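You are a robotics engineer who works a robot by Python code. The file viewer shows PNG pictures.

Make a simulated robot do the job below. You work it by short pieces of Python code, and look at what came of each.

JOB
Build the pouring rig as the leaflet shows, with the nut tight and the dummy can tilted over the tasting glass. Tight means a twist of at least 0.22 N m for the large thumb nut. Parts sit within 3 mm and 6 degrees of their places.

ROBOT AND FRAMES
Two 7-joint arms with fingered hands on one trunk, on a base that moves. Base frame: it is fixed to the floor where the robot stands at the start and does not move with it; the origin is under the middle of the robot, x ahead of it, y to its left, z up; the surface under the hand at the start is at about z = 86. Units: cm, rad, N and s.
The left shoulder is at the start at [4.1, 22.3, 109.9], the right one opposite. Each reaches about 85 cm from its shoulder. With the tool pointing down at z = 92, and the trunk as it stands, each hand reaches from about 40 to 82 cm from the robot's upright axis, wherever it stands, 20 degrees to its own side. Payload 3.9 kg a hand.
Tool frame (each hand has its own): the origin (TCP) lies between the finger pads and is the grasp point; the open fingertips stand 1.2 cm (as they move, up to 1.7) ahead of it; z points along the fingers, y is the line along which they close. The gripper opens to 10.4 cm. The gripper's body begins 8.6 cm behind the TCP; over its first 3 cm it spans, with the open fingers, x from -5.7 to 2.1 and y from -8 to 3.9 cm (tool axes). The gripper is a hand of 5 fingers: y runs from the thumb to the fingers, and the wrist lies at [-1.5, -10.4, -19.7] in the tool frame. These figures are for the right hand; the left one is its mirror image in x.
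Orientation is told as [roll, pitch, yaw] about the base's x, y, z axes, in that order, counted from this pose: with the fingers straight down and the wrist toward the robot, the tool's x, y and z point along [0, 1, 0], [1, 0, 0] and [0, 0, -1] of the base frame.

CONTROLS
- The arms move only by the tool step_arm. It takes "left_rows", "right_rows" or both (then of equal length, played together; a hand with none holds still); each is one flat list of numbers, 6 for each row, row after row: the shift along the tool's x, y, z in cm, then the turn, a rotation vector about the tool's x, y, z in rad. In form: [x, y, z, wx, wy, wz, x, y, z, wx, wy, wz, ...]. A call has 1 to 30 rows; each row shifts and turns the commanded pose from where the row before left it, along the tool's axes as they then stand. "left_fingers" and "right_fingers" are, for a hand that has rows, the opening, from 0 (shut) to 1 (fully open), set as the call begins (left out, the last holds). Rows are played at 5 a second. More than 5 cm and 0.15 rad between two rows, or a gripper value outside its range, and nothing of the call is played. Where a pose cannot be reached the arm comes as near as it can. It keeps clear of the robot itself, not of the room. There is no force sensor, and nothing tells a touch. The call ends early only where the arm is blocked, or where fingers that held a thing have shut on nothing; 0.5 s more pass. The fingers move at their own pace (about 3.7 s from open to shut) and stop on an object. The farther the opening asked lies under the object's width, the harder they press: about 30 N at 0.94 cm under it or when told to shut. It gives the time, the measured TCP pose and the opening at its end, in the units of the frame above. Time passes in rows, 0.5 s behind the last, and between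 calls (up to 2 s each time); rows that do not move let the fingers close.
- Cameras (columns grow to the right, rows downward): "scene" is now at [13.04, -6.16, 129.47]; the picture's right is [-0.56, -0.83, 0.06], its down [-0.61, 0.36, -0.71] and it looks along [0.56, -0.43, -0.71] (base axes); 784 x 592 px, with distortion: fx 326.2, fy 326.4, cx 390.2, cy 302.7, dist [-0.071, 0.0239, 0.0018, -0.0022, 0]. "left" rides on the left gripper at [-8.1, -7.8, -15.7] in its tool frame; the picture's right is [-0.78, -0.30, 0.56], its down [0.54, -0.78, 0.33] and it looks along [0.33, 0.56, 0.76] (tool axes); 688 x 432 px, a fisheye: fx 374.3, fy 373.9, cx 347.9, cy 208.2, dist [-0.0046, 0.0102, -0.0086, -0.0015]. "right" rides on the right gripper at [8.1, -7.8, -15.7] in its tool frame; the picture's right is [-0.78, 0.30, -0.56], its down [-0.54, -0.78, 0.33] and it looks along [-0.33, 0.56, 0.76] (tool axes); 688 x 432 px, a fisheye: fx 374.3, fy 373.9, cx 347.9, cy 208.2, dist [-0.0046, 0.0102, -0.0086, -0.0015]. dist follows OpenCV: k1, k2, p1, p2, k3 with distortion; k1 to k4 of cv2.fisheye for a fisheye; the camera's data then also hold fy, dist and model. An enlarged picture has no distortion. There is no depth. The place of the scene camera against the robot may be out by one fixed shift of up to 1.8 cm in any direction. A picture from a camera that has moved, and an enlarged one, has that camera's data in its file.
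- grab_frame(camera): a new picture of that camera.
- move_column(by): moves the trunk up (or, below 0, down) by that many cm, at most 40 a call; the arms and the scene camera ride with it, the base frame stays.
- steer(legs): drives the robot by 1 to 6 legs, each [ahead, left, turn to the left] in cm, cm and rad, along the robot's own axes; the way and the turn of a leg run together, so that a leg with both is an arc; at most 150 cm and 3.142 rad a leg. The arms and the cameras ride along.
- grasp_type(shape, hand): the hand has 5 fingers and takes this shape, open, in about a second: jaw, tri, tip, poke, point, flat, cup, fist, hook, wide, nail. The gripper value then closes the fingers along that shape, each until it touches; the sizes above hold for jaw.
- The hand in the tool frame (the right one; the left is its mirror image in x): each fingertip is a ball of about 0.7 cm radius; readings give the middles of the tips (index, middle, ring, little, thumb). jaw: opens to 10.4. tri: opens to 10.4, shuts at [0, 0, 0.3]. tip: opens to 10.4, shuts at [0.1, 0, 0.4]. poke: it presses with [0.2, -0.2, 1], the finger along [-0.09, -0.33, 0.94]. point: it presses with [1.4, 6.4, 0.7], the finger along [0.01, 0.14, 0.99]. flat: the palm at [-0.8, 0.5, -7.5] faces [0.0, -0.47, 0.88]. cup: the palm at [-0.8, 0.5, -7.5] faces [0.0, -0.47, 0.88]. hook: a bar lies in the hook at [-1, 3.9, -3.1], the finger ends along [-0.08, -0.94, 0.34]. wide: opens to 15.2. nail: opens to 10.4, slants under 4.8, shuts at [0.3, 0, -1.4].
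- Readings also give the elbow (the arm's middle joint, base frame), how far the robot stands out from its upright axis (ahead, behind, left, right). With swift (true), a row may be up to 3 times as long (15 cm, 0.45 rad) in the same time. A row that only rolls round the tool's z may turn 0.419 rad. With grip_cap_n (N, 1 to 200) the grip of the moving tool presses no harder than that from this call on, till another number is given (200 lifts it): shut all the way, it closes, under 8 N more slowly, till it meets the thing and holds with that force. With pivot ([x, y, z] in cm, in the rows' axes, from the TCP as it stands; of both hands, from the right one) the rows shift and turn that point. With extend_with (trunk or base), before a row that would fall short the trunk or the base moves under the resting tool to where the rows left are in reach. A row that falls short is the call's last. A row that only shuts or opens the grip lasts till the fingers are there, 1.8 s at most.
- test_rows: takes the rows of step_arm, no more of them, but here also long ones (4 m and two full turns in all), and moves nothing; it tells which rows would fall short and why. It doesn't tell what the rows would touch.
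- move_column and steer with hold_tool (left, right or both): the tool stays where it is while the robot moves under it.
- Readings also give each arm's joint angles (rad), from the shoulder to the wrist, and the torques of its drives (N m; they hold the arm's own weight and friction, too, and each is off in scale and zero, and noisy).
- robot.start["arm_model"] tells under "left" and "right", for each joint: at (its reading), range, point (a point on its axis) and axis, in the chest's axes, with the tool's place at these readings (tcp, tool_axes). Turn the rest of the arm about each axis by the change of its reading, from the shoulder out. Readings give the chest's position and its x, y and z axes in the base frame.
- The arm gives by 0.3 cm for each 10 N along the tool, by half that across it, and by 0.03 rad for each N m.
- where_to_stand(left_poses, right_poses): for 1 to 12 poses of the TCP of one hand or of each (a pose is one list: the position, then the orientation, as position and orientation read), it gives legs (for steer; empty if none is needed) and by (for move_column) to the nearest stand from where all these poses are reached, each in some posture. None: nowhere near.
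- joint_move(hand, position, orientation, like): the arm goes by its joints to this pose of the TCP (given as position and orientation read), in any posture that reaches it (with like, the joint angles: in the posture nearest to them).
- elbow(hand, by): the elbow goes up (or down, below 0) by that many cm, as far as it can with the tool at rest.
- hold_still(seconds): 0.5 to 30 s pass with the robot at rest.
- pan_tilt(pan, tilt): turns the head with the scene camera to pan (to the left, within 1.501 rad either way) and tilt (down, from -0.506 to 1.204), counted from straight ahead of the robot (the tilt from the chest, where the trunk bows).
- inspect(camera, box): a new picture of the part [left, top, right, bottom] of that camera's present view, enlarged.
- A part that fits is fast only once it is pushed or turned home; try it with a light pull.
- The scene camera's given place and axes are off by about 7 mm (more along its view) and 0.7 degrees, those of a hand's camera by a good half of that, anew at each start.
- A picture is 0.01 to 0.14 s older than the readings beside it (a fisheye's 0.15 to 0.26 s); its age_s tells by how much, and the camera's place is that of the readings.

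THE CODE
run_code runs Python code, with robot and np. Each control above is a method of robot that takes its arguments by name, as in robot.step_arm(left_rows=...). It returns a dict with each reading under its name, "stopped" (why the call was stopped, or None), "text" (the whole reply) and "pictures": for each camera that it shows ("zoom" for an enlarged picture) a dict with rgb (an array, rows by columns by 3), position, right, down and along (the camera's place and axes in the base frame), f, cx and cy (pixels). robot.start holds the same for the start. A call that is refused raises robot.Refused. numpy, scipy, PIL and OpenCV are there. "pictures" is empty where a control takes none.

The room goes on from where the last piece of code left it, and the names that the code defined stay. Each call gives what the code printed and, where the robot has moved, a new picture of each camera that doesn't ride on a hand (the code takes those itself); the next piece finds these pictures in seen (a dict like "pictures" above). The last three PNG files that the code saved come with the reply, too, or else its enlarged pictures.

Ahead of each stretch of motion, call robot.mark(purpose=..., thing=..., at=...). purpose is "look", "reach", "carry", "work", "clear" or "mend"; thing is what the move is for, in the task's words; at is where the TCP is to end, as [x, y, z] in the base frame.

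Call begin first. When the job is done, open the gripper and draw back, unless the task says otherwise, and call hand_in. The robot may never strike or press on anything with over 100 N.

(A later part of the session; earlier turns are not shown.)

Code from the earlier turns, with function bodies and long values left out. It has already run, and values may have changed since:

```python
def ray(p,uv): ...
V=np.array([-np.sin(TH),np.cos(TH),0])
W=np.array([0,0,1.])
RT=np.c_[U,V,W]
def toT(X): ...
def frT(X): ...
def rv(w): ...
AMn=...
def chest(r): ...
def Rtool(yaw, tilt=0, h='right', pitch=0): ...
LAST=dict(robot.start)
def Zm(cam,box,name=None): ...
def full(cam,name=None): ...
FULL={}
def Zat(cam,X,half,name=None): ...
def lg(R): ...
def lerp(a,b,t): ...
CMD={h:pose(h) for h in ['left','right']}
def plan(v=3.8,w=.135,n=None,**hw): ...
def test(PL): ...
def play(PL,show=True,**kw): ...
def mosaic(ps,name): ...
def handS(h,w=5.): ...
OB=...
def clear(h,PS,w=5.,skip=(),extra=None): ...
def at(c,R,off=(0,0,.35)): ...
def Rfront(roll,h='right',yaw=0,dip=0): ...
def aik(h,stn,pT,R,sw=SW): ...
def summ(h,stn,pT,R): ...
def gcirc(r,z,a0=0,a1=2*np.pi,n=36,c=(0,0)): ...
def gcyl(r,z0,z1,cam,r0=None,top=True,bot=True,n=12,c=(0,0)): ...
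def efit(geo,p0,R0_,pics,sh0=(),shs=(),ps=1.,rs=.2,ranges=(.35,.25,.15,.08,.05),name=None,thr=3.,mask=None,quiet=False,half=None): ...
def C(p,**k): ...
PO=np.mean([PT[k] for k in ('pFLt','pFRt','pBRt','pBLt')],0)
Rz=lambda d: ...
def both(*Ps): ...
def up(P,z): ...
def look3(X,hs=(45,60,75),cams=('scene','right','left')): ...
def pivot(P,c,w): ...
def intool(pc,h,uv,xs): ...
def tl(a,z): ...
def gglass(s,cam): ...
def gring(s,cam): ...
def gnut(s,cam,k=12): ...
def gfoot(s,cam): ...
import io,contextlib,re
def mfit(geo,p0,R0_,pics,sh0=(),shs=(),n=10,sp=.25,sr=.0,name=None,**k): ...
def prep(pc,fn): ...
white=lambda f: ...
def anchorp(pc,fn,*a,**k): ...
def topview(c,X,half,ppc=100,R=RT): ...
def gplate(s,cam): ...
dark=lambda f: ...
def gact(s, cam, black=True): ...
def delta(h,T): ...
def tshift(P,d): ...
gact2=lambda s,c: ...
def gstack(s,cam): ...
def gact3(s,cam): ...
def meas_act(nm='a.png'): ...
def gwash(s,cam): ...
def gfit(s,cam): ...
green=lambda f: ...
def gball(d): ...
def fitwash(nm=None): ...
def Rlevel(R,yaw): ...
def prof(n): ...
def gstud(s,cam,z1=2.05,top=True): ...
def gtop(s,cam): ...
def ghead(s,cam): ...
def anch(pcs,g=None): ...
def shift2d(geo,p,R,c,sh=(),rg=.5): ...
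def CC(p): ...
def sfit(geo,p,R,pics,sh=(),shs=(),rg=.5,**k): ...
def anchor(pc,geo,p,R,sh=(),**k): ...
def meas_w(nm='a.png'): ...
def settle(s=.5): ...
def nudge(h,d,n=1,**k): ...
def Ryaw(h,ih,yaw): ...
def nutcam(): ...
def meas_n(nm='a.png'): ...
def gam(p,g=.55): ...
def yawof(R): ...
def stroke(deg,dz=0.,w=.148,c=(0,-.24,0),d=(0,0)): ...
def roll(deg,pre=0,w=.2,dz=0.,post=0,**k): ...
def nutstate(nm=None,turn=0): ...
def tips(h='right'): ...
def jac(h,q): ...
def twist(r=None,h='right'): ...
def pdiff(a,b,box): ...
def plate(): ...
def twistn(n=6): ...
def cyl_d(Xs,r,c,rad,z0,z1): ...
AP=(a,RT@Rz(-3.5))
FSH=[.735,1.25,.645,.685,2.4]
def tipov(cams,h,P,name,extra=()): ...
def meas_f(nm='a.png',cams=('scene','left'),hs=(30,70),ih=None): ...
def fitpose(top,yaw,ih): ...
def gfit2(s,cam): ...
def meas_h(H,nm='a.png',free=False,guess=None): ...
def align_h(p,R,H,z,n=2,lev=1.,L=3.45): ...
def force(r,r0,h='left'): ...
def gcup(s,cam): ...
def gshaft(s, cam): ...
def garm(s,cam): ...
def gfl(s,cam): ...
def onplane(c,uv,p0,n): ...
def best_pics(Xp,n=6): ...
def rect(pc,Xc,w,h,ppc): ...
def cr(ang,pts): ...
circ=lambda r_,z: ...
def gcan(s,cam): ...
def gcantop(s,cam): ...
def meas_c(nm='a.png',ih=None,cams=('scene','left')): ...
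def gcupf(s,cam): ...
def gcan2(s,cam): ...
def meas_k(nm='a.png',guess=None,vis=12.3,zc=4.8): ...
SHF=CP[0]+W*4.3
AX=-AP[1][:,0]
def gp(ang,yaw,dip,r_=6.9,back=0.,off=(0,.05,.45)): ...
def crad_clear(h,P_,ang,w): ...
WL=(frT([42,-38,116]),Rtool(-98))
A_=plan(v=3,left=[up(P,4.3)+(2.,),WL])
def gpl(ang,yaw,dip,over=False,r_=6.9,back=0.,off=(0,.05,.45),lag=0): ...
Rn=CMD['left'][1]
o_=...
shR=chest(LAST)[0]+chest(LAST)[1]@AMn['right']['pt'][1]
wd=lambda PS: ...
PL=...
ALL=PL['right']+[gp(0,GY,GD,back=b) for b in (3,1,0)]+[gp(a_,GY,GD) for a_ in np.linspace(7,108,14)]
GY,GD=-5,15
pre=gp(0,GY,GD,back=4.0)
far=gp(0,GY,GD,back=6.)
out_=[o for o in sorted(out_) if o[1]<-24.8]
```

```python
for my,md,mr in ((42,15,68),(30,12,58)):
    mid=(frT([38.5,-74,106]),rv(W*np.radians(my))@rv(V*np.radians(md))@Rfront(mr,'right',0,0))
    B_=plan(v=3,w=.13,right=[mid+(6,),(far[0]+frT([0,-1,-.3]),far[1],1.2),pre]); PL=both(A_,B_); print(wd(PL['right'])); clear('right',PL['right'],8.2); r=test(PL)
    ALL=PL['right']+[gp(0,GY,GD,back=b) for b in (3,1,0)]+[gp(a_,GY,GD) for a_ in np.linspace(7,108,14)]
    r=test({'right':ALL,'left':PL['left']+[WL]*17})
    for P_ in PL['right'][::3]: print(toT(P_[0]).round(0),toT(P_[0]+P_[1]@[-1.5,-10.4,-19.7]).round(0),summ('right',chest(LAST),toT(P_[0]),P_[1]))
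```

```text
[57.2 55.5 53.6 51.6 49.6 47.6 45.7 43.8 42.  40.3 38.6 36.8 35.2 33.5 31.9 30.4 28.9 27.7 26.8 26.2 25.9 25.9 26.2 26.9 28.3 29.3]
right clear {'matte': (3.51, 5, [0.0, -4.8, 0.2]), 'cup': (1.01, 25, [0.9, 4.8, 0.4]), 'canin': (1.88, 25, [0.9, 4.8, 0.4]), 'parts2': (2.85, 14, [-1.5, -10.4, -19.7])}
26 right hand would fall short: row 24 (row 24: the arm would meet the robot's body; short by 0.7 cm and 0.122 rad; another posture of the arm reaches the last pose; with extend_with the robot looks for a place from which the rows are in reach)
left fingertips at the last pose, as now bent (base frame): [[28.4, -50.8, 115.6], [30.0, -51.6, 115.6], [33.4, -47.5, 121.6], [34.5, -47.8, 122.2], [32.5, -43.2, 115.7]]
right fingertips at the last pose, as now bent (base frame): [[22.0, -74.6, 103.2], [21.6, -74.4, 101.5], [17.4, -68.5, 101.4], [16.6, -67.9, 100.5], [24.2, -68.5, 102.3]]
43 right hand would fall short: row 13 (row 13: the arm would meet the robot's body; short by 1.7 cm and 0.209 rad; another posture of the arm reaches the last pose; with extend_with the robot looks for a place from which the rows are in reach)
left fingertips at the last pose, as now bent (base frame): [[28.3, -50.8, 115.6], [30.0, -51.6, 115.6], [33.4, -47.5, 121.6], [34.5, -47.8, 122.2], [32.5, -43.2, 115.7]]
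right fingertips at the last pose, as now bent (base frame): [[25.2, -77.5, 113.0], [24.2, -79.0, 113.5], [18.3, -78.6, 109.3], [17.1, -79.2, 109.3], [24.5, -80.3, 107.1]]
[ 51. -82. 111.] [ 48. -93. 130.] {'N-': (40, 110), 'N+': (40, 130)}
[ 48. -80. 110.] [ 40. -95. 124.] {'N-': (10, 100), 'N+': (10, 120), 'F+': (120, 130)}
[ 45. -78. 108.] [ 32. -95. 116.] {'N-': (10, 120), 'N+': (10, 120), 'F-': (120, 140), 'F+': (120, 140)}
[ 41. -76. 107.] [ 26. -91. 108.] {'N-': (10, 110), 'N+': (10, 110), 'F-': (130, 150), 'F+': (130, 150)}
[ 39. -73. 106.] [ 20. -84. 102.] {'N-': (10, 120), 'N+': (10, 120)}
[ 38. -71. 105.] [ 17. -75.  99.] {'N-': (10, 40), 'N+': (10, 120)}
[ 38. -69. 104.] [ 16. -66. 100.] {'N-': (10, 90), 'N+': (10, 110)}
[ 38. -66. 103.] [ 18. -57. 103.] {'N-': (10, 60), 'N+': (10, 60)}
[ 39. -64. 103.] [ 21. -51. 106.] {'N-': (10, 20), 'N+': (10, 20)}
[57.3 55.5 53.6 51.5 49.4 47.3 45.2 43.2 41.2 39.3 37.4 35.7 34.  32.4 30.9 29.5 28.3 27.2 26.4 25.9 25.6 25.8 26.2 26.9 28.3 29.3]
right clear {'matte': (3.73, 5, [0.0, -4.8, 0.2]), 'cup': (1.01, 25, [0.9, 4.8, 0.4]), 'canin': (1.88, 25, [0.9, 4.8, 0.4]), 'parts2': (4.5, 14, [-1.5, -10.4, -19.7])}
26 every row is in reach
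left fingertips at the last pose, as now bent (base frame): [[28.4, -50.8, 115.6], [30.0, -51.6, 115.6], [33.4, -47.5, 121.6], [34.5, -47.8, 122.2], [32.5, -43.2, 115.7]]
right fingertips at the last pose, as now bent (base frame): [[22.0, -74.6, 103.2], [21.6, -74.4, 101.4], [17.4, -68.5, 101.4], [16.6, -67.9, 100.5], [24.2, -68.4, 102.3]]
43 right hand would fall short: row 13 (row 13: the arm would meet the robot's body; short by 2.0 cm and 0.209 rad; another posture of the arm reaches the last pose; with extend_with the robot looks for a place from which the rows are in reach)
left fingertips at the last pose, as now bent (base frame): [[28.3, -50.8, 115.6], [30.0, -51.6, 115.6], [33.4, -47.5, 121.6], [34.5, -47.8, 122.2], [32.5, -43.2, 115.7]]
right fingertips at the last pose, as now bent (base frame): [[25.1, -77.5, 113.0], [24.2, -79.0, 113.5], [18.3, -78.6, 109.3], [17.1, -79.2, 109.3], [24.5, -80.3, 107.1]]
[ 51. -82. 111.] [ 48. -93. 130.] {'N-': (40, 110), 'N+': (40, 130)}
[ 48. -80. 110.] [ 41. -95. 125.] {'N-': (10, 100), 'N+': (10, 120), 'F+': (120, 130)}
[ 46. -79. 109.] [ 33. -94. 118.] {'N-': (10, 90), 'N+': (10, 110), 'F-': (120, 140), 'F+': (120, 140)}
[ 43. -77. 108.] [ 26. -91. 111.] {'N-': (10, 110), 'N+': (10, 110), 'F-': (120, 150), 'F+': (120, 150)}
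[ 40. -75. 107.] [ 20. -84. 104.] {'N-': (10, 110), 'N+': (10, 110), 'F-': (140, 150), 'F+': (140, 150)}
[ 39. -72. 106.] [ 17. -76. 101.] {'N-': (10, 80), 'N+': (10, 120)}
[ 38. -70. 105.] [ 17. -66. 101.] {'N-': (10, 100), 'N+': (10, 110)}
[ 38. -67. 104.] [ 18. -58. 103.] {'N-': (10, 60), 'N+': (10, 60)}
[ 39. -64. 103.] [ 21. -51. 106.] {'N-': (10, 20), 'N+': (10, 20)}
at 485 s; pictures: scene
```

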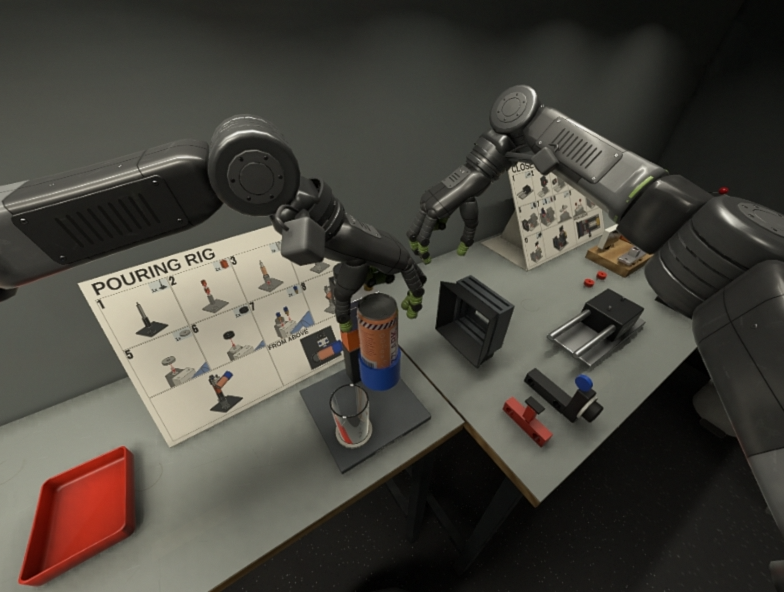

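```python
THB=np.array([0,-5.9,.2])
def tp(ang,yaw,dip,gap=0.,back=0.,l0=34,l1=-15,r_=7.0):
    lag=l0+(l1-l0)*ang/105.
    Rr=Rz(-3.5)@Rfront(lag,'right',yaw,dip); c=SHF+AP[1]@np.array([-.15-back,3.05+.8+gap,-r_])
    return pivot(at(c,Rr,THB),SHF,AX*np.radians(ang))
def crad_clear2(P_,ang,w=10.4):
    S_=handS('right',w); Xs=(P_[0]+S_[:,:3]@P_[1].T-SHF)@(rv(AX*np.radians(ang))@AP[1]); th_=(S_[:,1]<-3)&(S_[:,2]>-1.3); fi=(S_[:,1]>3.3)&(S_[:,0]>-1.5)
    f=lambda m:round(float(min(cyl_d(Xs[m],S_[m,3],[0,0],3.05,-9.1,-4.3),cyl_d(Xs[m],S_[m,3],[0,0],2.65,-4.3,4.9))),2)
    return f(th_),f(fi),f((S_[:,1]<-3)&~th_),f((S_[:,1]>=-3)&~fi)
for yaw in (-10,0,10):
    for dip in (0,10,20):
        PS=[tp(a_,yaw,dip) for a_ in (0,50,105)]
        print(yaw,dip,[crad_clear2(P_,a_) for P_,a_ in zip(PS,(0,50,105))],wd([tp(0,yaw,dip,1,5.5)]+PS),[toT(P_[0]+P_[1]@[-1.5,-10.4,-19.7]).round(0).tolist() for P_ in PS[::2]])
```

```text
-10 0 [(-0.01, 2.33, 0.72, 1.17), (-0.01, 3.97, 0.69, 1.11), (-0.01, 4.05, 0.61, 1.52)] [34.2 37.3 37.5 34.7] [[26.0, -54.0, 96.0], [25.0, -72.0, 98.0]]
-10 10 [(-0.01, 2.32, 0.86, 1.4), (-0.01, 3.96, 0.71, 1.42), (-0.0, 4.07, 0.48, 1.47)] [32.9 36.  36.5 34.1] [[26.0, -52.0, 99.0], [25.0, -69.0, 98.0]]
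-10 20 [(-0.01, 2.33, 0.97, 1.56), (-0.01, 3.96, 0.69, 1.62), (-0.0, 4.08, 0.32, 1.54)] [32.2 35.4 36.1 34.2] [[27.0, -50.0, 101.0], [26.0, -65.0, 99.0]]
0 0 [(0.0, 2.08, 0.45, 0.57), (0.0, 3.84, 0.38, 0.54), (0.0, 3.94, 0.3, 1.17)] [31.3 34.5 34.6 31.7] [[25.0, -56.0, 98.0], [24.0, -72.0, 102.0]]
0 10 [(-0.0, 2.11, 0.6, 0.73), (-0.0, 3.85, 0.4, 0.82), (-0.05, 3.94, 0.19, 0.91)] [29.8 33.2 33.5 31. ] [[25.0, -54.0, 100.0], [24.0, -69.0, 102.0]]
0 20 [(-0.01, 2.05, 0.72, 0.82), (-0.0, 3.87, 0.4, 0.99), (-0.11, 3.94, 0.04, 0.84)] [29.1 32.6 33.1 31.2] [[25.0, -52.0, 103.0], [25.0, -65.0, 102.0]]
10 0 [(-0.07, 2.28, 0.16, 0.02), (-0.13, 3.83, 0.04, 0.03), (-0.17, 3.91, -0.03, 1.09)] [28.8 32.3 32.2 29.3] [[24.0, -59.0, 99.0], [23.0, -72.0, 105.0]]
10 10 [(0.0, 1.77, 0.31, 0.09), (-0.11, 3.67, 0.07, 0.27), (-0.22, 3.94, -0.14, 0.57)] [27.2 30.8 30.9 28.6] [[24.0, -57.0, 102.0], [23.0, -69.0, 105.0]]
10 20 [(-0.0, 1.15, 0.44, 0.08), (-0.08, 3.41, 0.08, 0.4), (-0.28, 3.98, -0.27, 0.25)] [26.4 30.2 30.6 28.8] [[25.0, -55.0, 105.0], [24.0, -65.0, 105.0]]
at 485 s; pictures: none, as the robot has not moved
```

```python
GY,GD=-10,10
pre=tp(0,GY,GD,gap=.9,back=1.8); far=tp(0,GY,GD,gap=0,back=6.2)
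for fr in (.55,):
    mid=(frT([39,-75,108]),lerp(CMD['right'],far,fr)[1])
    B_=plan(v=3,w=.13,right=[mid+(6,),far+(1.5,),pre]); PL=both(A_,B_); PL=both(PL,{'right':PL['right']+[pre]*2}); print(wd(PL['right'])); clear('right',PL['right'],10.4); r=test(PL)
    print([crad_clear2(P_,0) for P_ in PL['right'][-12:]])
    ALL=PL['right'][:-2]+[tp(a_,GY,GD) for a_ in np.linspace(0,108,6)]
    clear('right',ALL[-6:],10.4,skip=('cup','canin')); r=test({'right':ALL,'left':(PL['left']+[WL]*17)[:len(ALL)]})
    for P_ in PL['right'][::3]+ALL[-6:]: print(toT(P_[0]).round(0),toT(P_[0]+P_[1]@[-1.5,-10.4,-19.7]).round(0),summ('right',chest(LAST),toT(P_[0]),P_[1]))
SL,SR=handS('left',7.2),handS('right',10.4)
print([round(float((np.linalg.norm((a[0]+SL[:,:3]@a[1].T)[:,None]-(b[0]+SR[:,:3]@b[1].T)[None],axis=2)-SL[:,3:]-SR[:,3]).min()),1) for a,b in zip(PL['left'],PL['right'])])
```

```text
[57.  54.7 52.1 49.5 46.8 44.  41.3 38.5 35.9 33.4 31.1 29.1 27.3 26.  25.1 24.8 25.  25.7 26.9 28.4 30.2 32.8 34.4 35.1 35.1 35.1]
right clear {'glass': (3.98, 25, [0.0, -5.9, 0.2]), 'matte': (3.79, 6, [0.0, -5.9, 0.2]), 'cup': (0.84, 22, [0.0, -5.9, 0.2]), 'canin': (1.54, 23, [0.9, 5.9, 0.4])}
26 every row is in reach
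left fingertips at the last pose, as now bent (base frame): [[28.4, -50.8, 115.6], [30.0, -51.6, 115.6], [33.4, -47.5, 121.6], [34.5, -47.8, 122.2], [32.5, -43.2, 115.7]]
right fingertips at the last pose, as now bent (base frame): [[22.9, -74.3, 106.9], [22.3, -75.1, 105.4], [18.4, -69.9, 102.2], [17.5, -69.9, 101.2], [25.2, -69.9, 102.6]]
[(5.88, 6.13, 7.48, 10.2), (5.0, 6.03, 6.71, 9.73), (4.22, 5.93, 6.02, 9.05), (3.59, 5.85, 5.47, 8.43), (3.21, 5.84, 5.15, 7.96), (3.09, 5.91, 5.05, 7.66), (3.2, 6.07, 5.15, 7.5), (2.73, 5.29, 4.59, 6.39), (1.57, 3.33, 3.15, 4.17), (1.26, 2.42, 2.59, 3.06), (1.26, 2.42, 2.59, 3.06), (1.26, 2.42, 2.59, 3.06)]
right clear {'glass': (3.06, 1, [0.2, -5.8, -2.0]), 'head': (4.18, 4, [0.0, -5.9, 0.2])}
30 every row is in reach
left fingertips at the last pose, as now bent (base frame): [[28.4, -50.8, 115.6], [30.0, -51.6, 115.6], [33.4, -47.5, 121.6], [34.5, -47.8, 122.2], [32.5, -43.2, 115.7]]
right fingertips at the last pose, as now bent (base frame): [[23.3, -79.1, 115.7], [22.5, -80.7, 115.7], [17.2, -79.7, 110.8], [16.1, -80.4, 110.5], [23.8, -80.3, 109.3]]
[ 51. -82. 111.] [ 48. -93. 130.] {'N-': (40, 110), 'N+': (40, 130)}
[ 48. -80. 110.] [ 39. -93. 126.] {'N-': (10, 110), 'N+': (10, 120), 'F+': (120, 130)}
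[ 45. -78. 109.] [ 30. -91. 121.] {'N-': (10, 100), 'N+': (10, 110), 'F+': (110, 140), 'F-': (130, 140)}
[ 42. -76. 109.] [ 23. -87. 115.] {'N-': (10, 100), 'N+': (10, 100), 'F-': (110, 110), 'F+': (110, 150)}
[ 40. -74. 108.] [ 18. -79. 109.] {'N-': (10, 110), 'N+': (10, 110), 'F-': (120, 130), 'F+': (120, 150)}
[ 38. -71. 107.] [ 16. -71. 104.] {}
[ 37. -68. 106.] [ 17. -61. 100.] {'N-': (10, 80), 'N+': (10, 80)}
[ 38. -65. 105.] [ 21. -51.  99.] {'N-': (10, 40), 'N+': (10, 40)}
[ 41. -64. 105.] [ 24. -51.  99.] {'N-': (10, 40), 'N+': (10, 40)}
[ 43. -65. 105.] [ 26. -52.  99.] {'N-': (10, 40), 'N+': (10, 40)}
[ 43. -67. 104.] [ 26. -55.  96.] {'N-': (10, 60), 'N+': (10, 60)}
[ 42. -69. 105.] [ 26. -59.  95.] {'N-': (10, 70), 'N+': (10, 70)}
[ 42. -71. 107.] [ 25. -63.  95.] {'N-': (10, 80), 'N+': (10, 80)}
[ 42. -72. 110.] [ 25. -67.  97.] {'N-': (10, 100), 'N+': (10, 100)}
[ 42. -72. 113.] [ 25. -69.  99.] {'N-': (10, 110), 'N+': (10, 110)}
[8.1, 8.5, 10.0, 12.0, 14.1, 16.5, 19.0, 21.5, 24.1, 26.8, 28.8, 29.7, 29.5, 28.9, 27.3, 25.7, 24.0, 22.3, 20.6, 19.0, 17.3, 14.8, 12.9, 12.0, 12.0, 12.0]
at 485 s; pictures: scene
```

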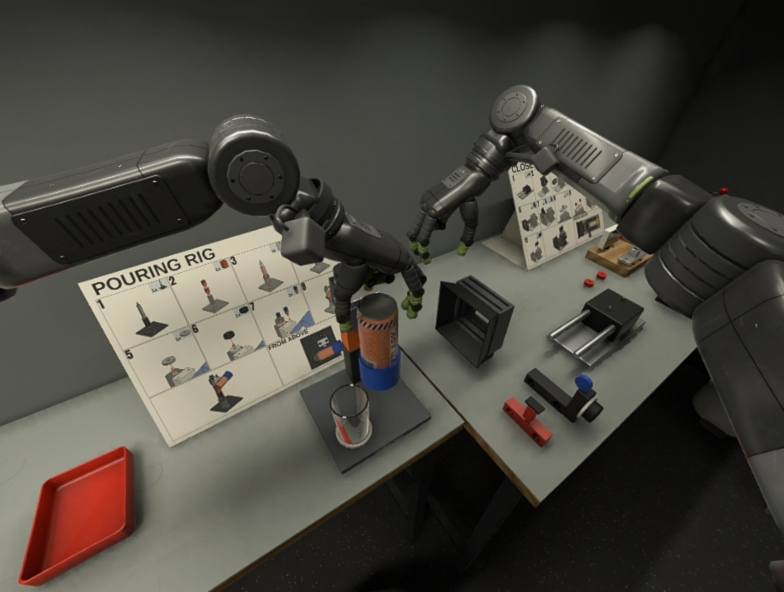

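```python
P=CMD['left']; WL=(frT([43,-34,116.5]),Rtool(-96)); A_=plan(v=3,left=[up(P,4.6)+(2.,),WL])
far=tp(0,GY,GD,gap=0.2,back=5.6); mid=(frT([39.8,-75,108]),lerp(CMD['right'],far,.55)[1])
B_=plan(v=3,w=.125,right=[mid+(6,),far+(1.5,),pre]); B_['right']+=[pre]*2; PL=both(A_,B_); print(wd(PL['right']).min(),min(min(crad_clear2(P_,0)) for P_ in PL['right'][:-6])); clear('right',PL['right'],10.4); clear('left',PL['left'],7.2)
r=test(PL); assert 'every row is in reach' in r['text']
robot.mark(purpose='reach',thing='blue cup that holds the dummy can',at=tp(0,GY,GD)[0].tolist())
play(PL,right_fingers=1.0,grip_cap_n=20); REFR=dict(LAST); print(tips('right'),toT(LAST['right_elbow']))
X=look3(SHF-W*2.5,(92,150,85)); mosaic([gam(x,.8) for x in X[:2]],'a.png'); mosaic([gam(X[2],.8)],'b.png')
```

```text
25.2 2.49
right clear {'glass': (3.98, 25, [0.0, -5.9, 0.2]), 'matte': (3.78, 6, [0.0, -5.9, 0.2]), 'cup': (0.86, 22, [0.0, -5.9, 0.2]), 'canin': (1.54, 23, [0.9, 5.9, 0.4])}
left clear {'head': (2.7, 0, [-0.0, -4.3, 0.2]), 'fl': (3.84, 0, [4.1, -0.2, -4.3]), 'fr': (2.98, 0, [4.3, 2.2, -3.9]), 'canin': (0.69, 0, [-0.0, -4.3, 0.2])}
26 every row is in reach
left fingertips at the last pose, as now bent (base frame): [[30.5, -47.2, 116.1], [32.1, -48.0, 116.1], [35.4, -43.8, 122.1], [36.5, -44.1, 122.7], [34.4, -39.5, 116.2]]
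right fingertips at the last pose, as now bent (base frame): [[22.9, -74.3, 106.9], [22.4, -75.1, 105.4], [18.4, -69.9, 102.2], [17.5, -69.9, 101.2], [25.2, -69.9, 102.6]]
left T [ 43.129 -33.835 116.44 ] err [ 0.129  0.165 -0.06 ] [ 0.002 -0.004 -0.006] w 7.26 q [1.817, 1.374, -1.239, 2.271, 2.143, -1.333, -0.248] chest z 121.55
right T [ 40.943 -63.744 104.31 ] err [-0.043  0.332 -0.229] [-0.003  0.002  0.012] w 10.4 q [0.087, 0.204, -1.045, 2.089, 1.487, 1.417, -0.859] chest z 121.55
[[0.97, 5.95, 0.27], [-0.86, 5.93, 0.45], [-0.05, -6.03, 0.21]] [  1.128 -68.552  89.28 ]
at 491 s; pictures: scene, a.png, b.png
```

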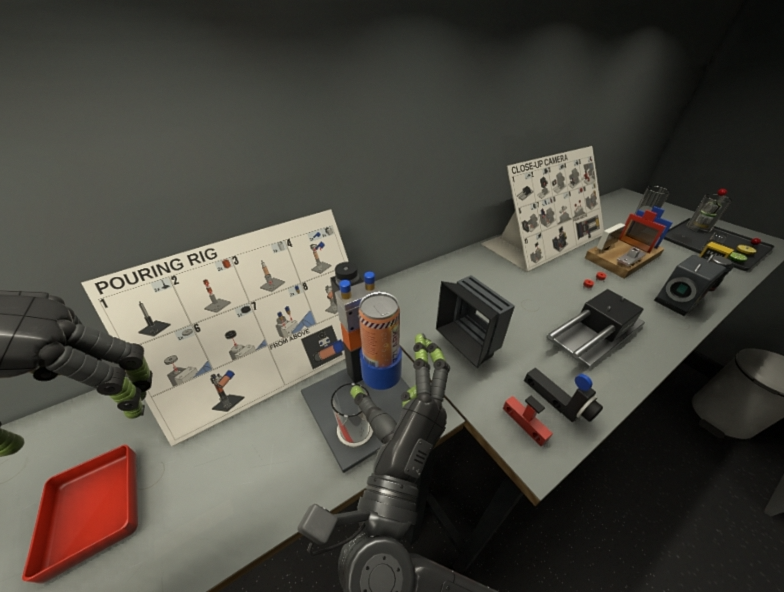

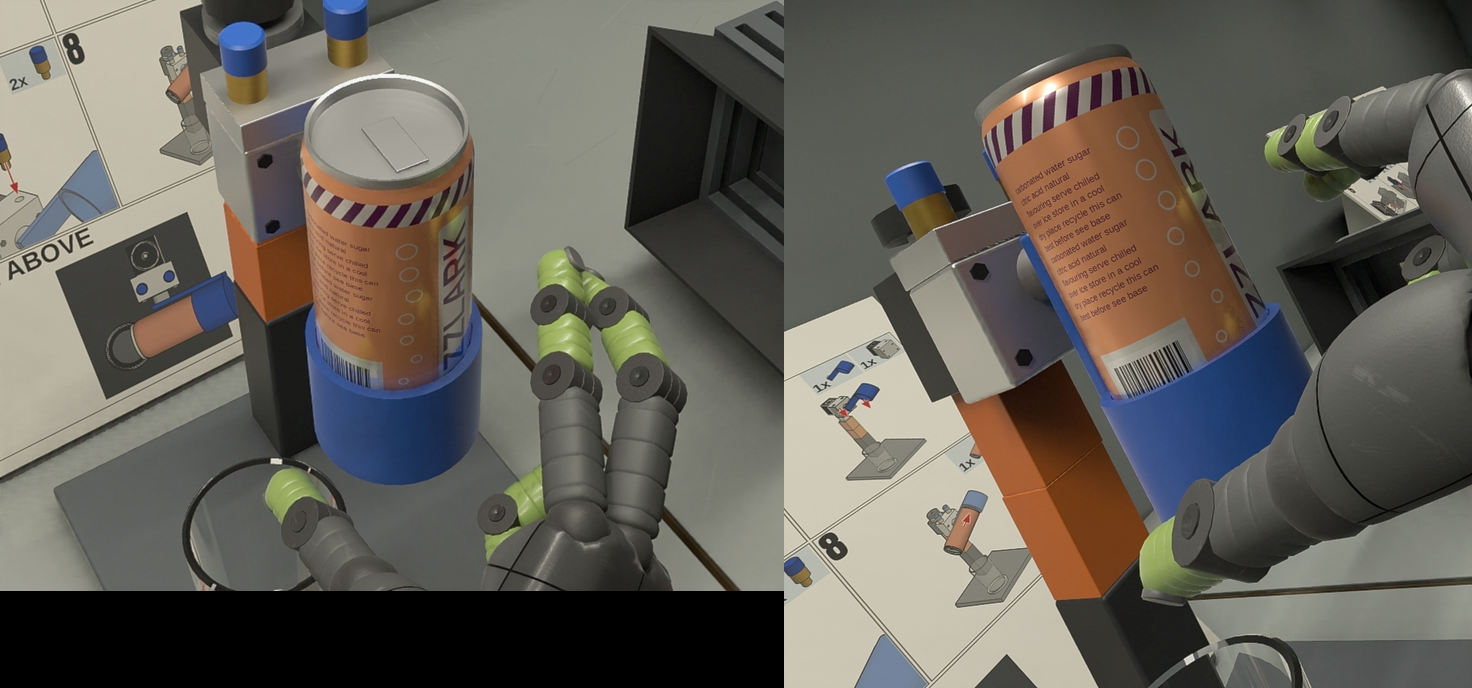

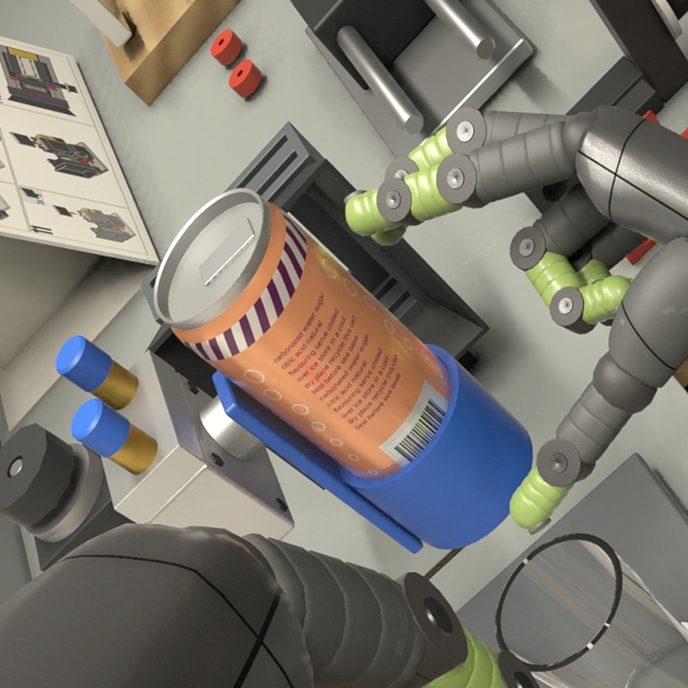

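```python
def gcr(s,cam):
    return gcyl(3.05,-9.1,-4.3,cam,n=8,top=1)+gcyl(2.65,-4.0,3.5,cam,top=False,bot=False,n=14)+(gcirc(2.465,4.9,n=30) if cam[2]>4.9 else [])
ca=[anchor(pc,gcr,SHF,AP[1],(),thr=1.5,rg=.8) for pc in X]
def tri3(obs):
    A_=np.zeros((3,3)); b_=np.zeros(3)
    for c_,uv in obs: d_=ray(c_,np.array(uv,float))[0]; M_=np.eye(3)-np.outer(d_,d_); A_+=M_; b_+=M_@c_['position']
    return np.linalg.solve(A_,b_)
tt=tri3([(ca[0],(288,492)),(ca[1],(389,566)),(ca[2],(532,508))]); tc=CMD['right'][0]+CMD['right'][1]@THB
print('thumb',AP[1].T@(tt-SHF),'cmd',AP[1].T@(tc-SHF)); OFR=tc-tt; print(toT(OFR)); assert np.linalg.norm(OFR)<.9
def tq(ang,**k): P_=tp(ang,GY,GD,**k); return (P_[0]+OFR,P_[1])
def meas_a(g,nm='a.png'):
    X=look3(SHF,(105,170,90)); out=[]
    with contextlib.redirect_stdout(io.StringIO()) as f:
        for pc in (X[0],X[2]):
            best=None
            for dg in (0,-4,4,-8):
                g_=io.StringIO()
                with contextlib.redirect_stdout(g_): o=efit(gcr,SHF,rv(AX*np.radians(g+dg))@AP[1],[pc],ps=.3,rs=.06,thr=1.5,ranges=(.5,.35,.2,.12,.08))
                k_=int(re.findall(r'\((\d+), \d+\)',g_.getvalue())[0])
                if best is None or k_>best[0]: best=(k_,o)
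            z_=AP[1].T@best[1][1][:,2]; out.append((round(float(np.degrees(np.arctan2(z_[1],z_[2]))),1),best[0],toT(best[1][0]-SHF).round(2).tolist(),round(float(z_[0]),3)))
    print('tilt',out); mosaic([gam(x,.8) for x in X[:2]],nm); return out[0][0],X
robot.mark(purpose='work',thing='cup with the dummy can',at=tq(105)[0].tolist())
play({'right':[tq(0,gap=.8,back=1.1),tq(0,gap=.5,back=.3),tq(0,gap=.1),tq(3),tq(7),tq(12),tq(15),tq(15)]}); print(force(LAST,REFR,'right'),tips('right'))
ang,X=meas_a(15); plate()
```

```text
fit T [ 44.16  -64.261 108.345] axis z [-0.001  0.     1.   ] yaw -3.50 shape [] sd [0.02  0.013 0.025 0.001 0.001 0.002] inl [(104, 110)]
fit T [ 44.273 -64.362 108.369] axis z [-0.001  0.001  1.   ] yaw -3.50 shape [] sd [0.025 0.023 0.011 0.002 0.002 0.002] inl [(52, 80)]
fit T [ 44.403 -64.407 108.334] axis z [-0.     0.002  1.   ] yaw -3.50 shape [] sd [0.008 0.028 0.018 0.002 0.001 0.002] inl [(102, 110)]
thumb [-2.129  5.269 -7.458] cmd [-1.95  4.75 -7.  ]
[ 0.147 -0.529  0.458]
right T [ 42.889 -66.77  104.81 ] err [ 0.103  0.283 -0.061] [-0.004 -0.003  0.019] w 10.4 q [0.147, 0.286, -0.986, 2.051, 1.501, 1.34, -0.852] chest z 121.54
[ 1.7 -4.6  0.8] [[0.97, 5.95, 0.27], [-0.86, 5.93, 0.45], [0.05, -6.02, 0.08]]
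tilt [(13.4, 96, [0.03, -0.09, 0.06], -0.004), (12.8, 103, [0.18, -0.25, 0.09], -0.003)]
plate corners moved px [[1.65, -0.9], [0.81, -2.48], [-6.68, 8.82]]
at 493 s; pictures: scene, a.png
```

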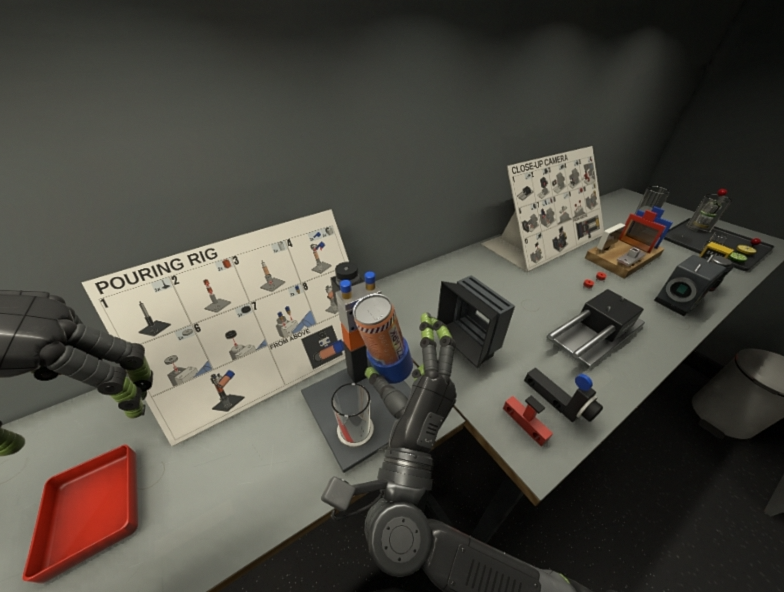

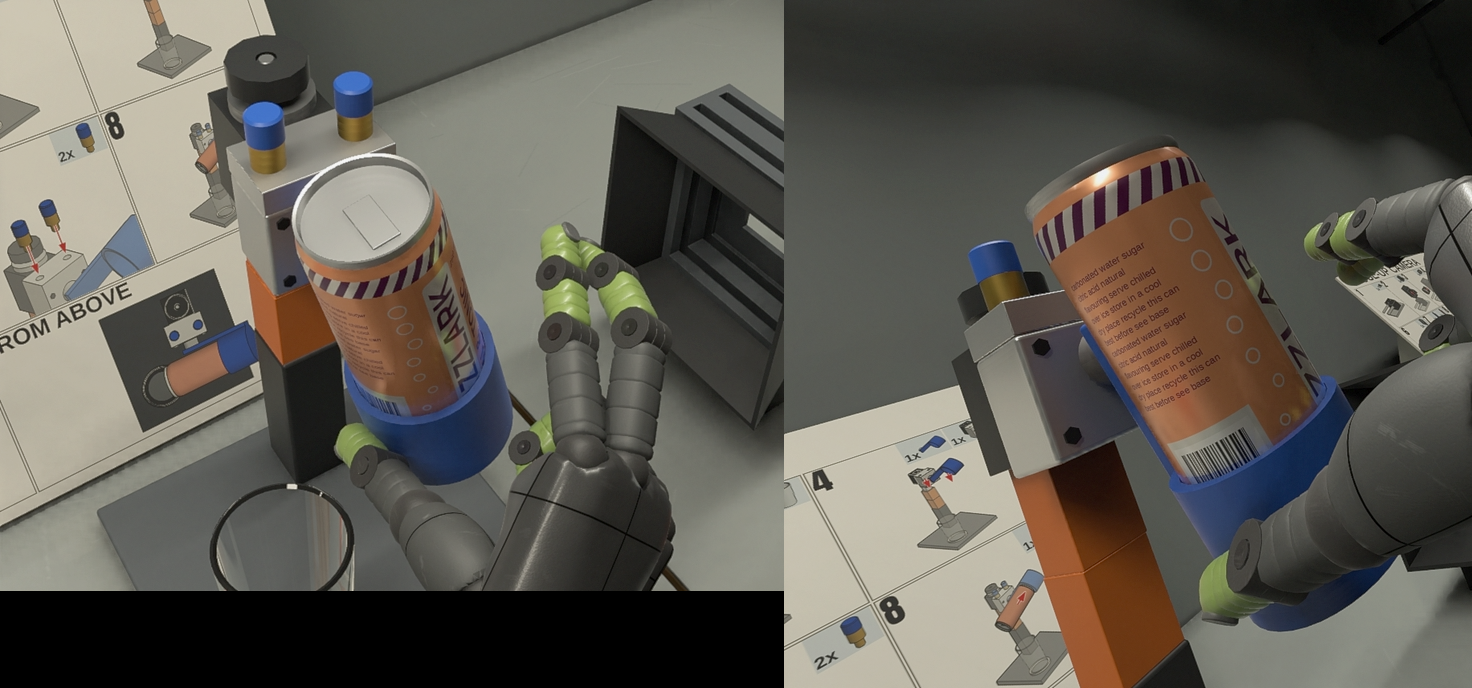

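```python
s_=np.cumsum(prof(18)); s_/=s_[-1]; PS=[tq(15+80*t) for t in s_]; PS+=[PS[-1]]
r=test({'right':PS}); assert 'every row is in reach' in r['text']
play({'right':PS}); REFR=dict(LAST); print(tips('right'))
ang,X=meas_a(93); plate()
```

```text
19 every row is in reach
right fingertips at the last pose, as now bent (base frame): [[22.6, -80.2, 117.1], [21.9, -81.8, 116.9], [17.3, -80.2, 109.4], [16.3, -80.9, 108.9], [24.3, -80.5, 105.3]]
right T [ 42.58  -72.442 111.1  ] err [ 0.126  0.051 -0.167] [-0.008  0.005  0.011] w 9.71 q [0.314, 0.716, -0.951, 2.101, 1.347, 1.093, -0.984] chest z 121.53
[[0.97, 5.95, 0.27], [-0.86, 5.93, 0.45], [-0.09, -5.91, 0.03]]
tilt [(94.8, 96, [0.04, -0.29, -0.01], -0.034), (94.8, 104, [0.18, -0.44, -0.09], -0.04)]
plate corners moved px [[-1.64, -0.7], [-2.59, -1.34], [-2.58, -0.74]]
at 501 s; pictures: scene, a.png
```

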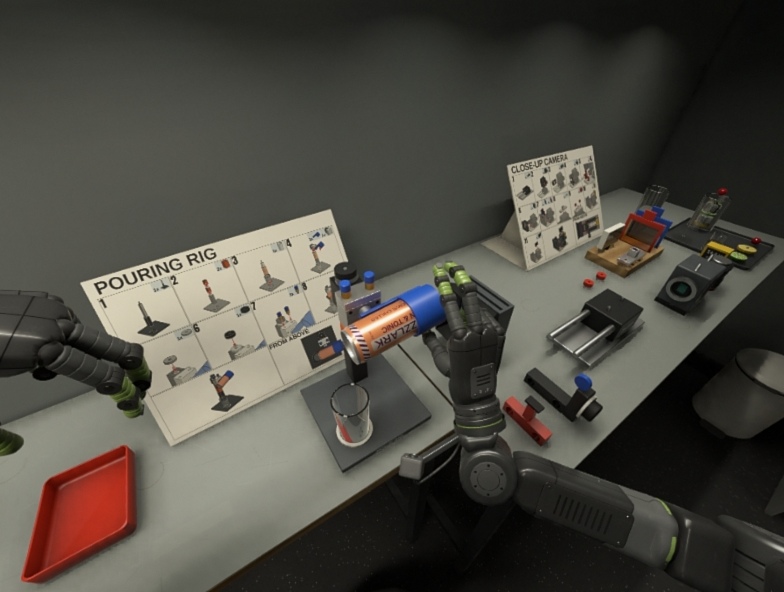

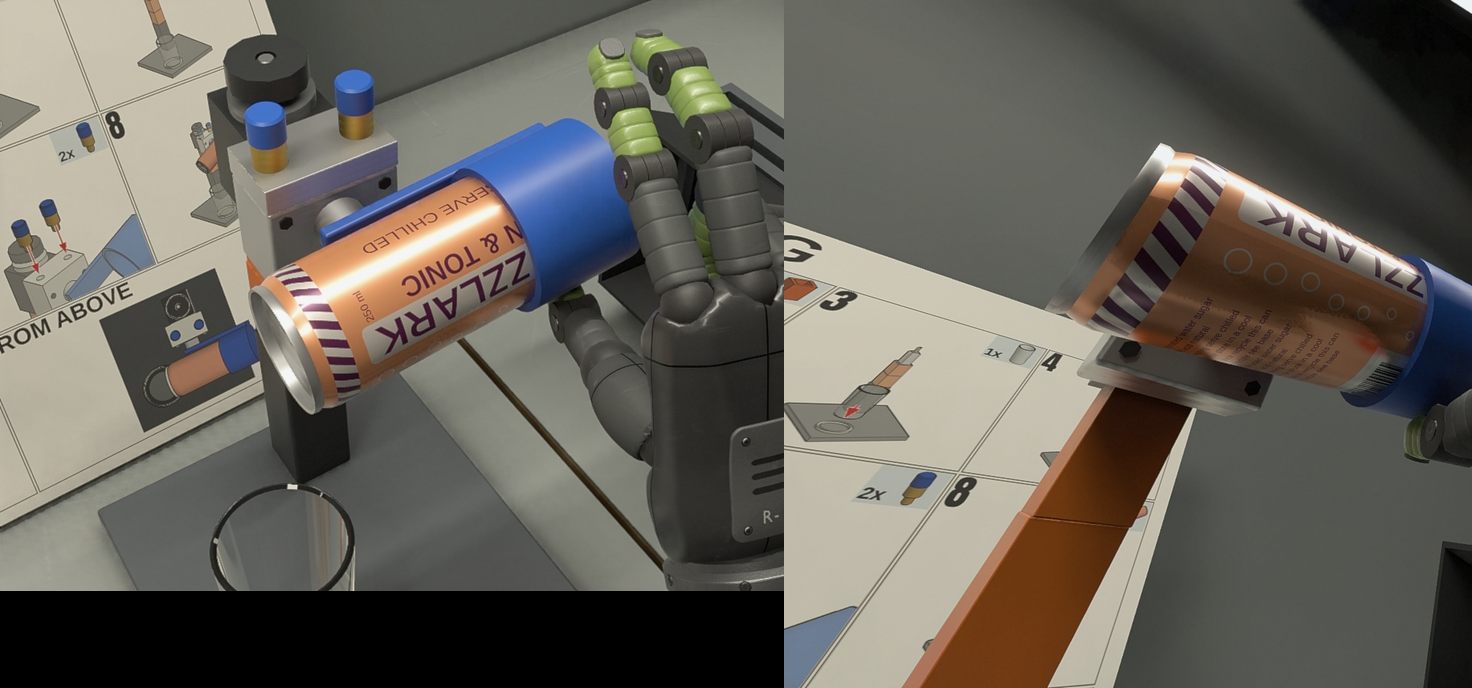

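```python
play({'right':[tq(a_) for a_ in (97,100,103,105,105.8,105.8)]}); print(force(LAST,REFR,'right'),tips('right'))
ang,X=meas_a(105)
```

```text
right T [ 42.597 -72.189 112.46 ] err [ 0.136  0.198 -0.255] [-0.009  0.008  0.01 ] w 9.64 q [0.339, 0.757, -0.941, 2.126, 1.335, 1.037, -1.026] chest z 121.53
[2.9 0.2 1.3] [[0.97, 5.95, 0.27], [-0.86, 5.93, 0.45], [0.13, -5.91, 0.12]]
tilt [(105.7, 100, [0.0, -0.25, 0.06], -0.031), (106.1, 101, [0.17, -0.45, -0.08], -0.038)]
at 507 s; pictures: scene, a.png
```

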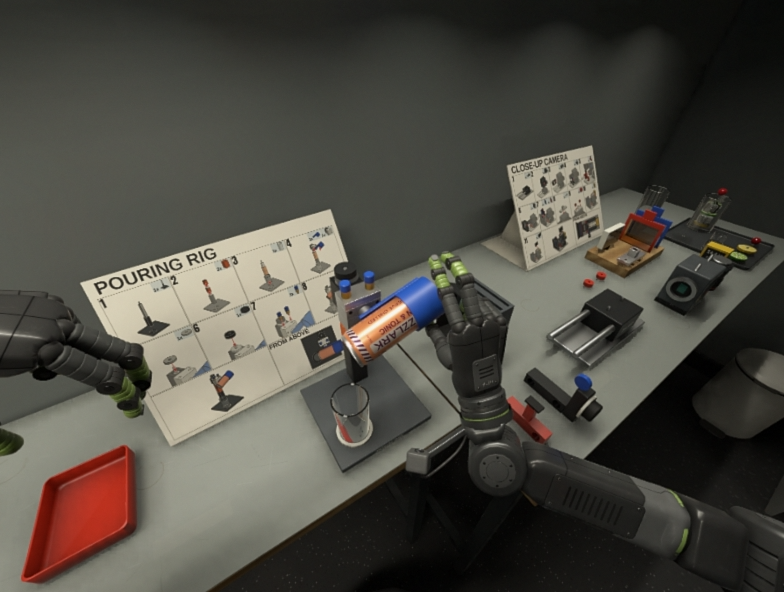

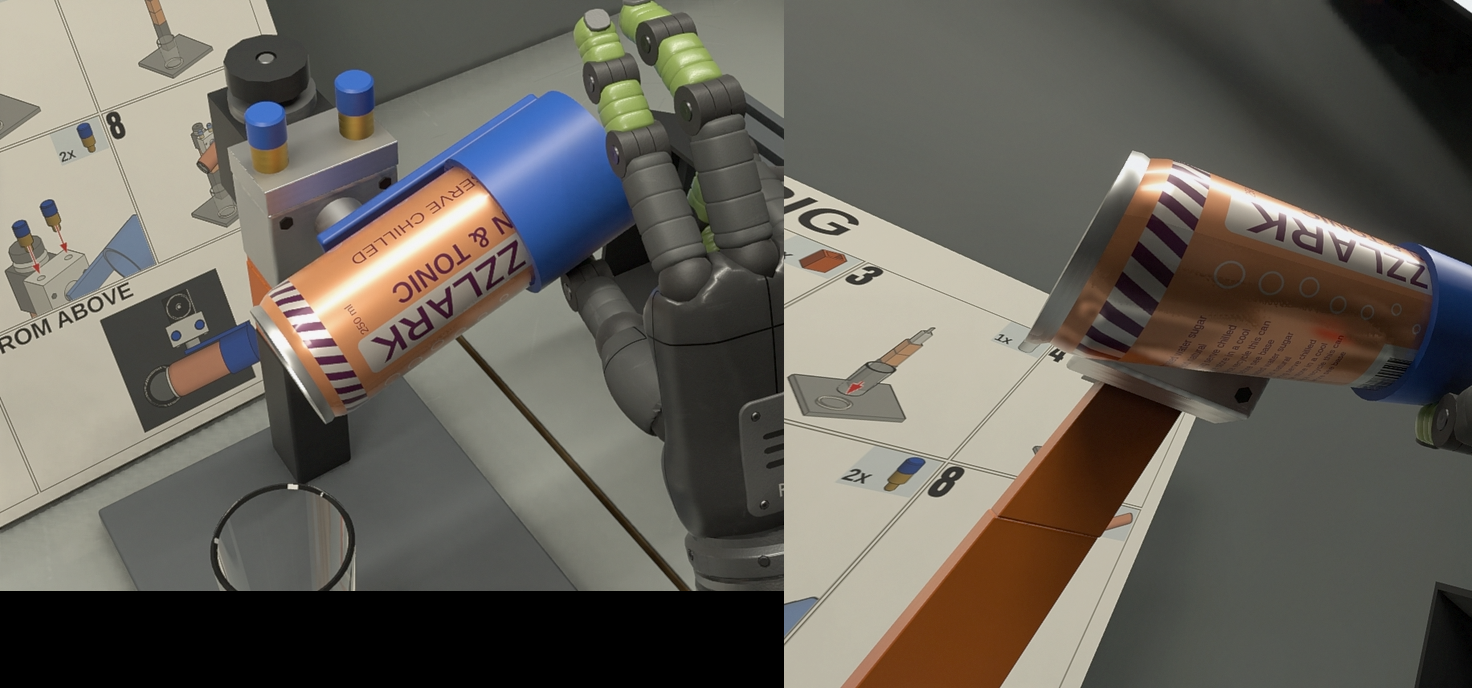

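```python
E0=tq(105.8,gap=.9); EF=(E0[0]+frT([-8,-9,4]),E0[1])
robot.mark(purpose='clear',thing='cup with the dummy can',at=EF[0].tolist())
play({'right':[tq(105.8,gap=.3),tq(105.8,gap=.7),E0,E0]}); print(force(LAST,REFR,'right'))
ang,X=meas_a(105)
```

```text
right T [ 42.643 -72.405 111.74 ] err [ 0.197  0.227 -0.109] [-0.009  0.001  0.008] w 9.79 q [0.332, 0.757, -0.948, 2.1, 1.307, 1.054, -0.993] chest z 121.53
[ 1.9 -0.5 -2.3]
tilt [(106.4, 95, [-0.04, -0.21, 0.09], -0.029), (106.2, 102, [0.18, -0.44, -0.08], -0.038)]
at 510 s; pictures: scene, a.png
```

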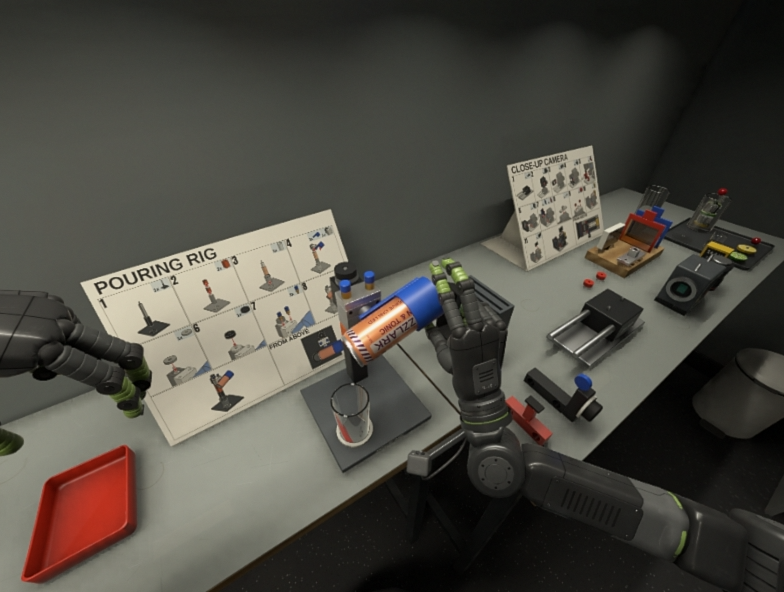

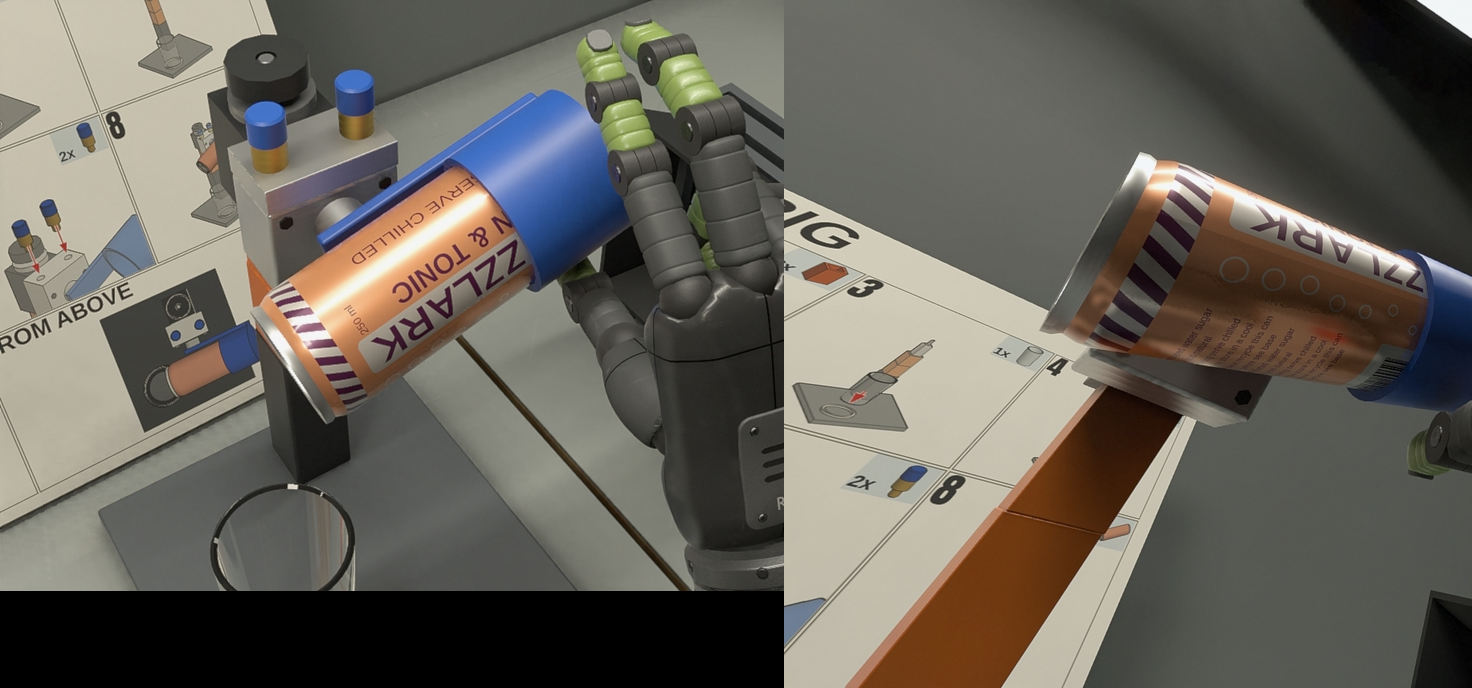

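```python
EF=(E0[0]+frT([-7.5,-12,3]),E0[1])
PL=plan(v=2.5,right=[(E0[0]+frT([-4.5,-4,0]),E0[1],2.),EF]); PL['right']+=[EF]
print(wd(PL['right']),[min(crad_clear2(P_,106.3)) for P_ in PL['right']]); clear('right',PL['right'],10.4,skip=('cup','canin'))
r=test(PL); assert 'every row is in reach' in r['text']
play(PL)
ang,X=meas_a(106)
Xs_=Zat('scene',PO+frT([-1.5,0,1.5]),38); a2,A2_,_=sfit(gtop,AP[0],RT@Rz(-1.6),[Xs_],(),[],ps=.1,rs=.03)
c_=anchor(Xs_,gtop,a2,A2_)
for sg in (1,-1):
    H_=a2+A2_@np.array([-3.743,1.91*sg,0]); p_,R_,_=sfit(gfit,H_+W*2.44,RT,[c_],FSH,[.005]*5,ps=.05,rs=.02); print('fitting off',toT(p_-H_))
XG=Zm('scene',[290,250,460,480]); mosaic([gam(Xs_,.7),gam(XG,.8)],'b.png'); plate()
```

```text
[34.1 33.4 32.8 32.4 32.3 32.3 32.5 32.6 32.6] [0.91, 1.79, 3.45, 5.26, 7.16, 9.22, 10.86, 11.68, 11.68]
right clear {'parts2': (2.77, 4, [-1.5, -10.4, -19.7])}
9 every row is in reach
right fingertips at the last pose, as now bent (base frame): [[12.6, -89.6, 120.7], [11.8, -91.2, 120.7], [7.0, -90.4, 113.2], [6.0, -91.1, 112.8], [14.0, -91.1, 109.1]]
right T [ 35.456 -84.519 114.85 ] err [0.511 0.113 0.001] [-0.008  0.003  0.009] w 9.81 q [0.206, 1.236, -0.789, 2.164, 1.405, 1.218, -0.646] chest z 121.64
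tilt [(106.4, 106, [-0.04, -0.21, 0.12], -0.029), (106.1, 99, [0.18, -0.43, -0.07], -0.038)]
fit T [ 54.273 -64.649 110.809] axis z [0.005 0.004 1.   ] yaw -1.80 shape [] sd [0.067 0.052 0.053 0.007 0.003 0.009] inl [(26, 80)]
fit T [ 54.277 -64.65  110.806] axis z [0.005 0.004 1.   ] yaw -1.79 shape [] sd [0.034 0.018 0.029 0.002 0.002 0.002] inl [(26, 80)]
fit T [ 50.495 -62.842 113.35 ] axis z [ 0.012 -0.004  1.   ] yaw 0.00 shape [0.733 1.242 0.652 0.693 2.405] sd [0.035 0.016 0.029 0.004 0.006 0.02 ] inl [(73, 80)]
fitting off [-0.096 -0.219  2.531]
fit T [ 50.409 -66.644 113.342] axis z [ 0.009 -0.005  1.   ] yaw 0.00 shape [0.73  1.243 0.651 0.69  2.405] sd [0.034 0.019 0.028 0.004 0.006 0.02 ] inl [(77, 80)]
fitting off [-0.063 -0.203  2.507]
plate corners moved px [[-1.67, -0.27], [-3.47, -0.86], [-3.82, -0.56]]
at 522 s; pictures: scene, a.png, b.png
```

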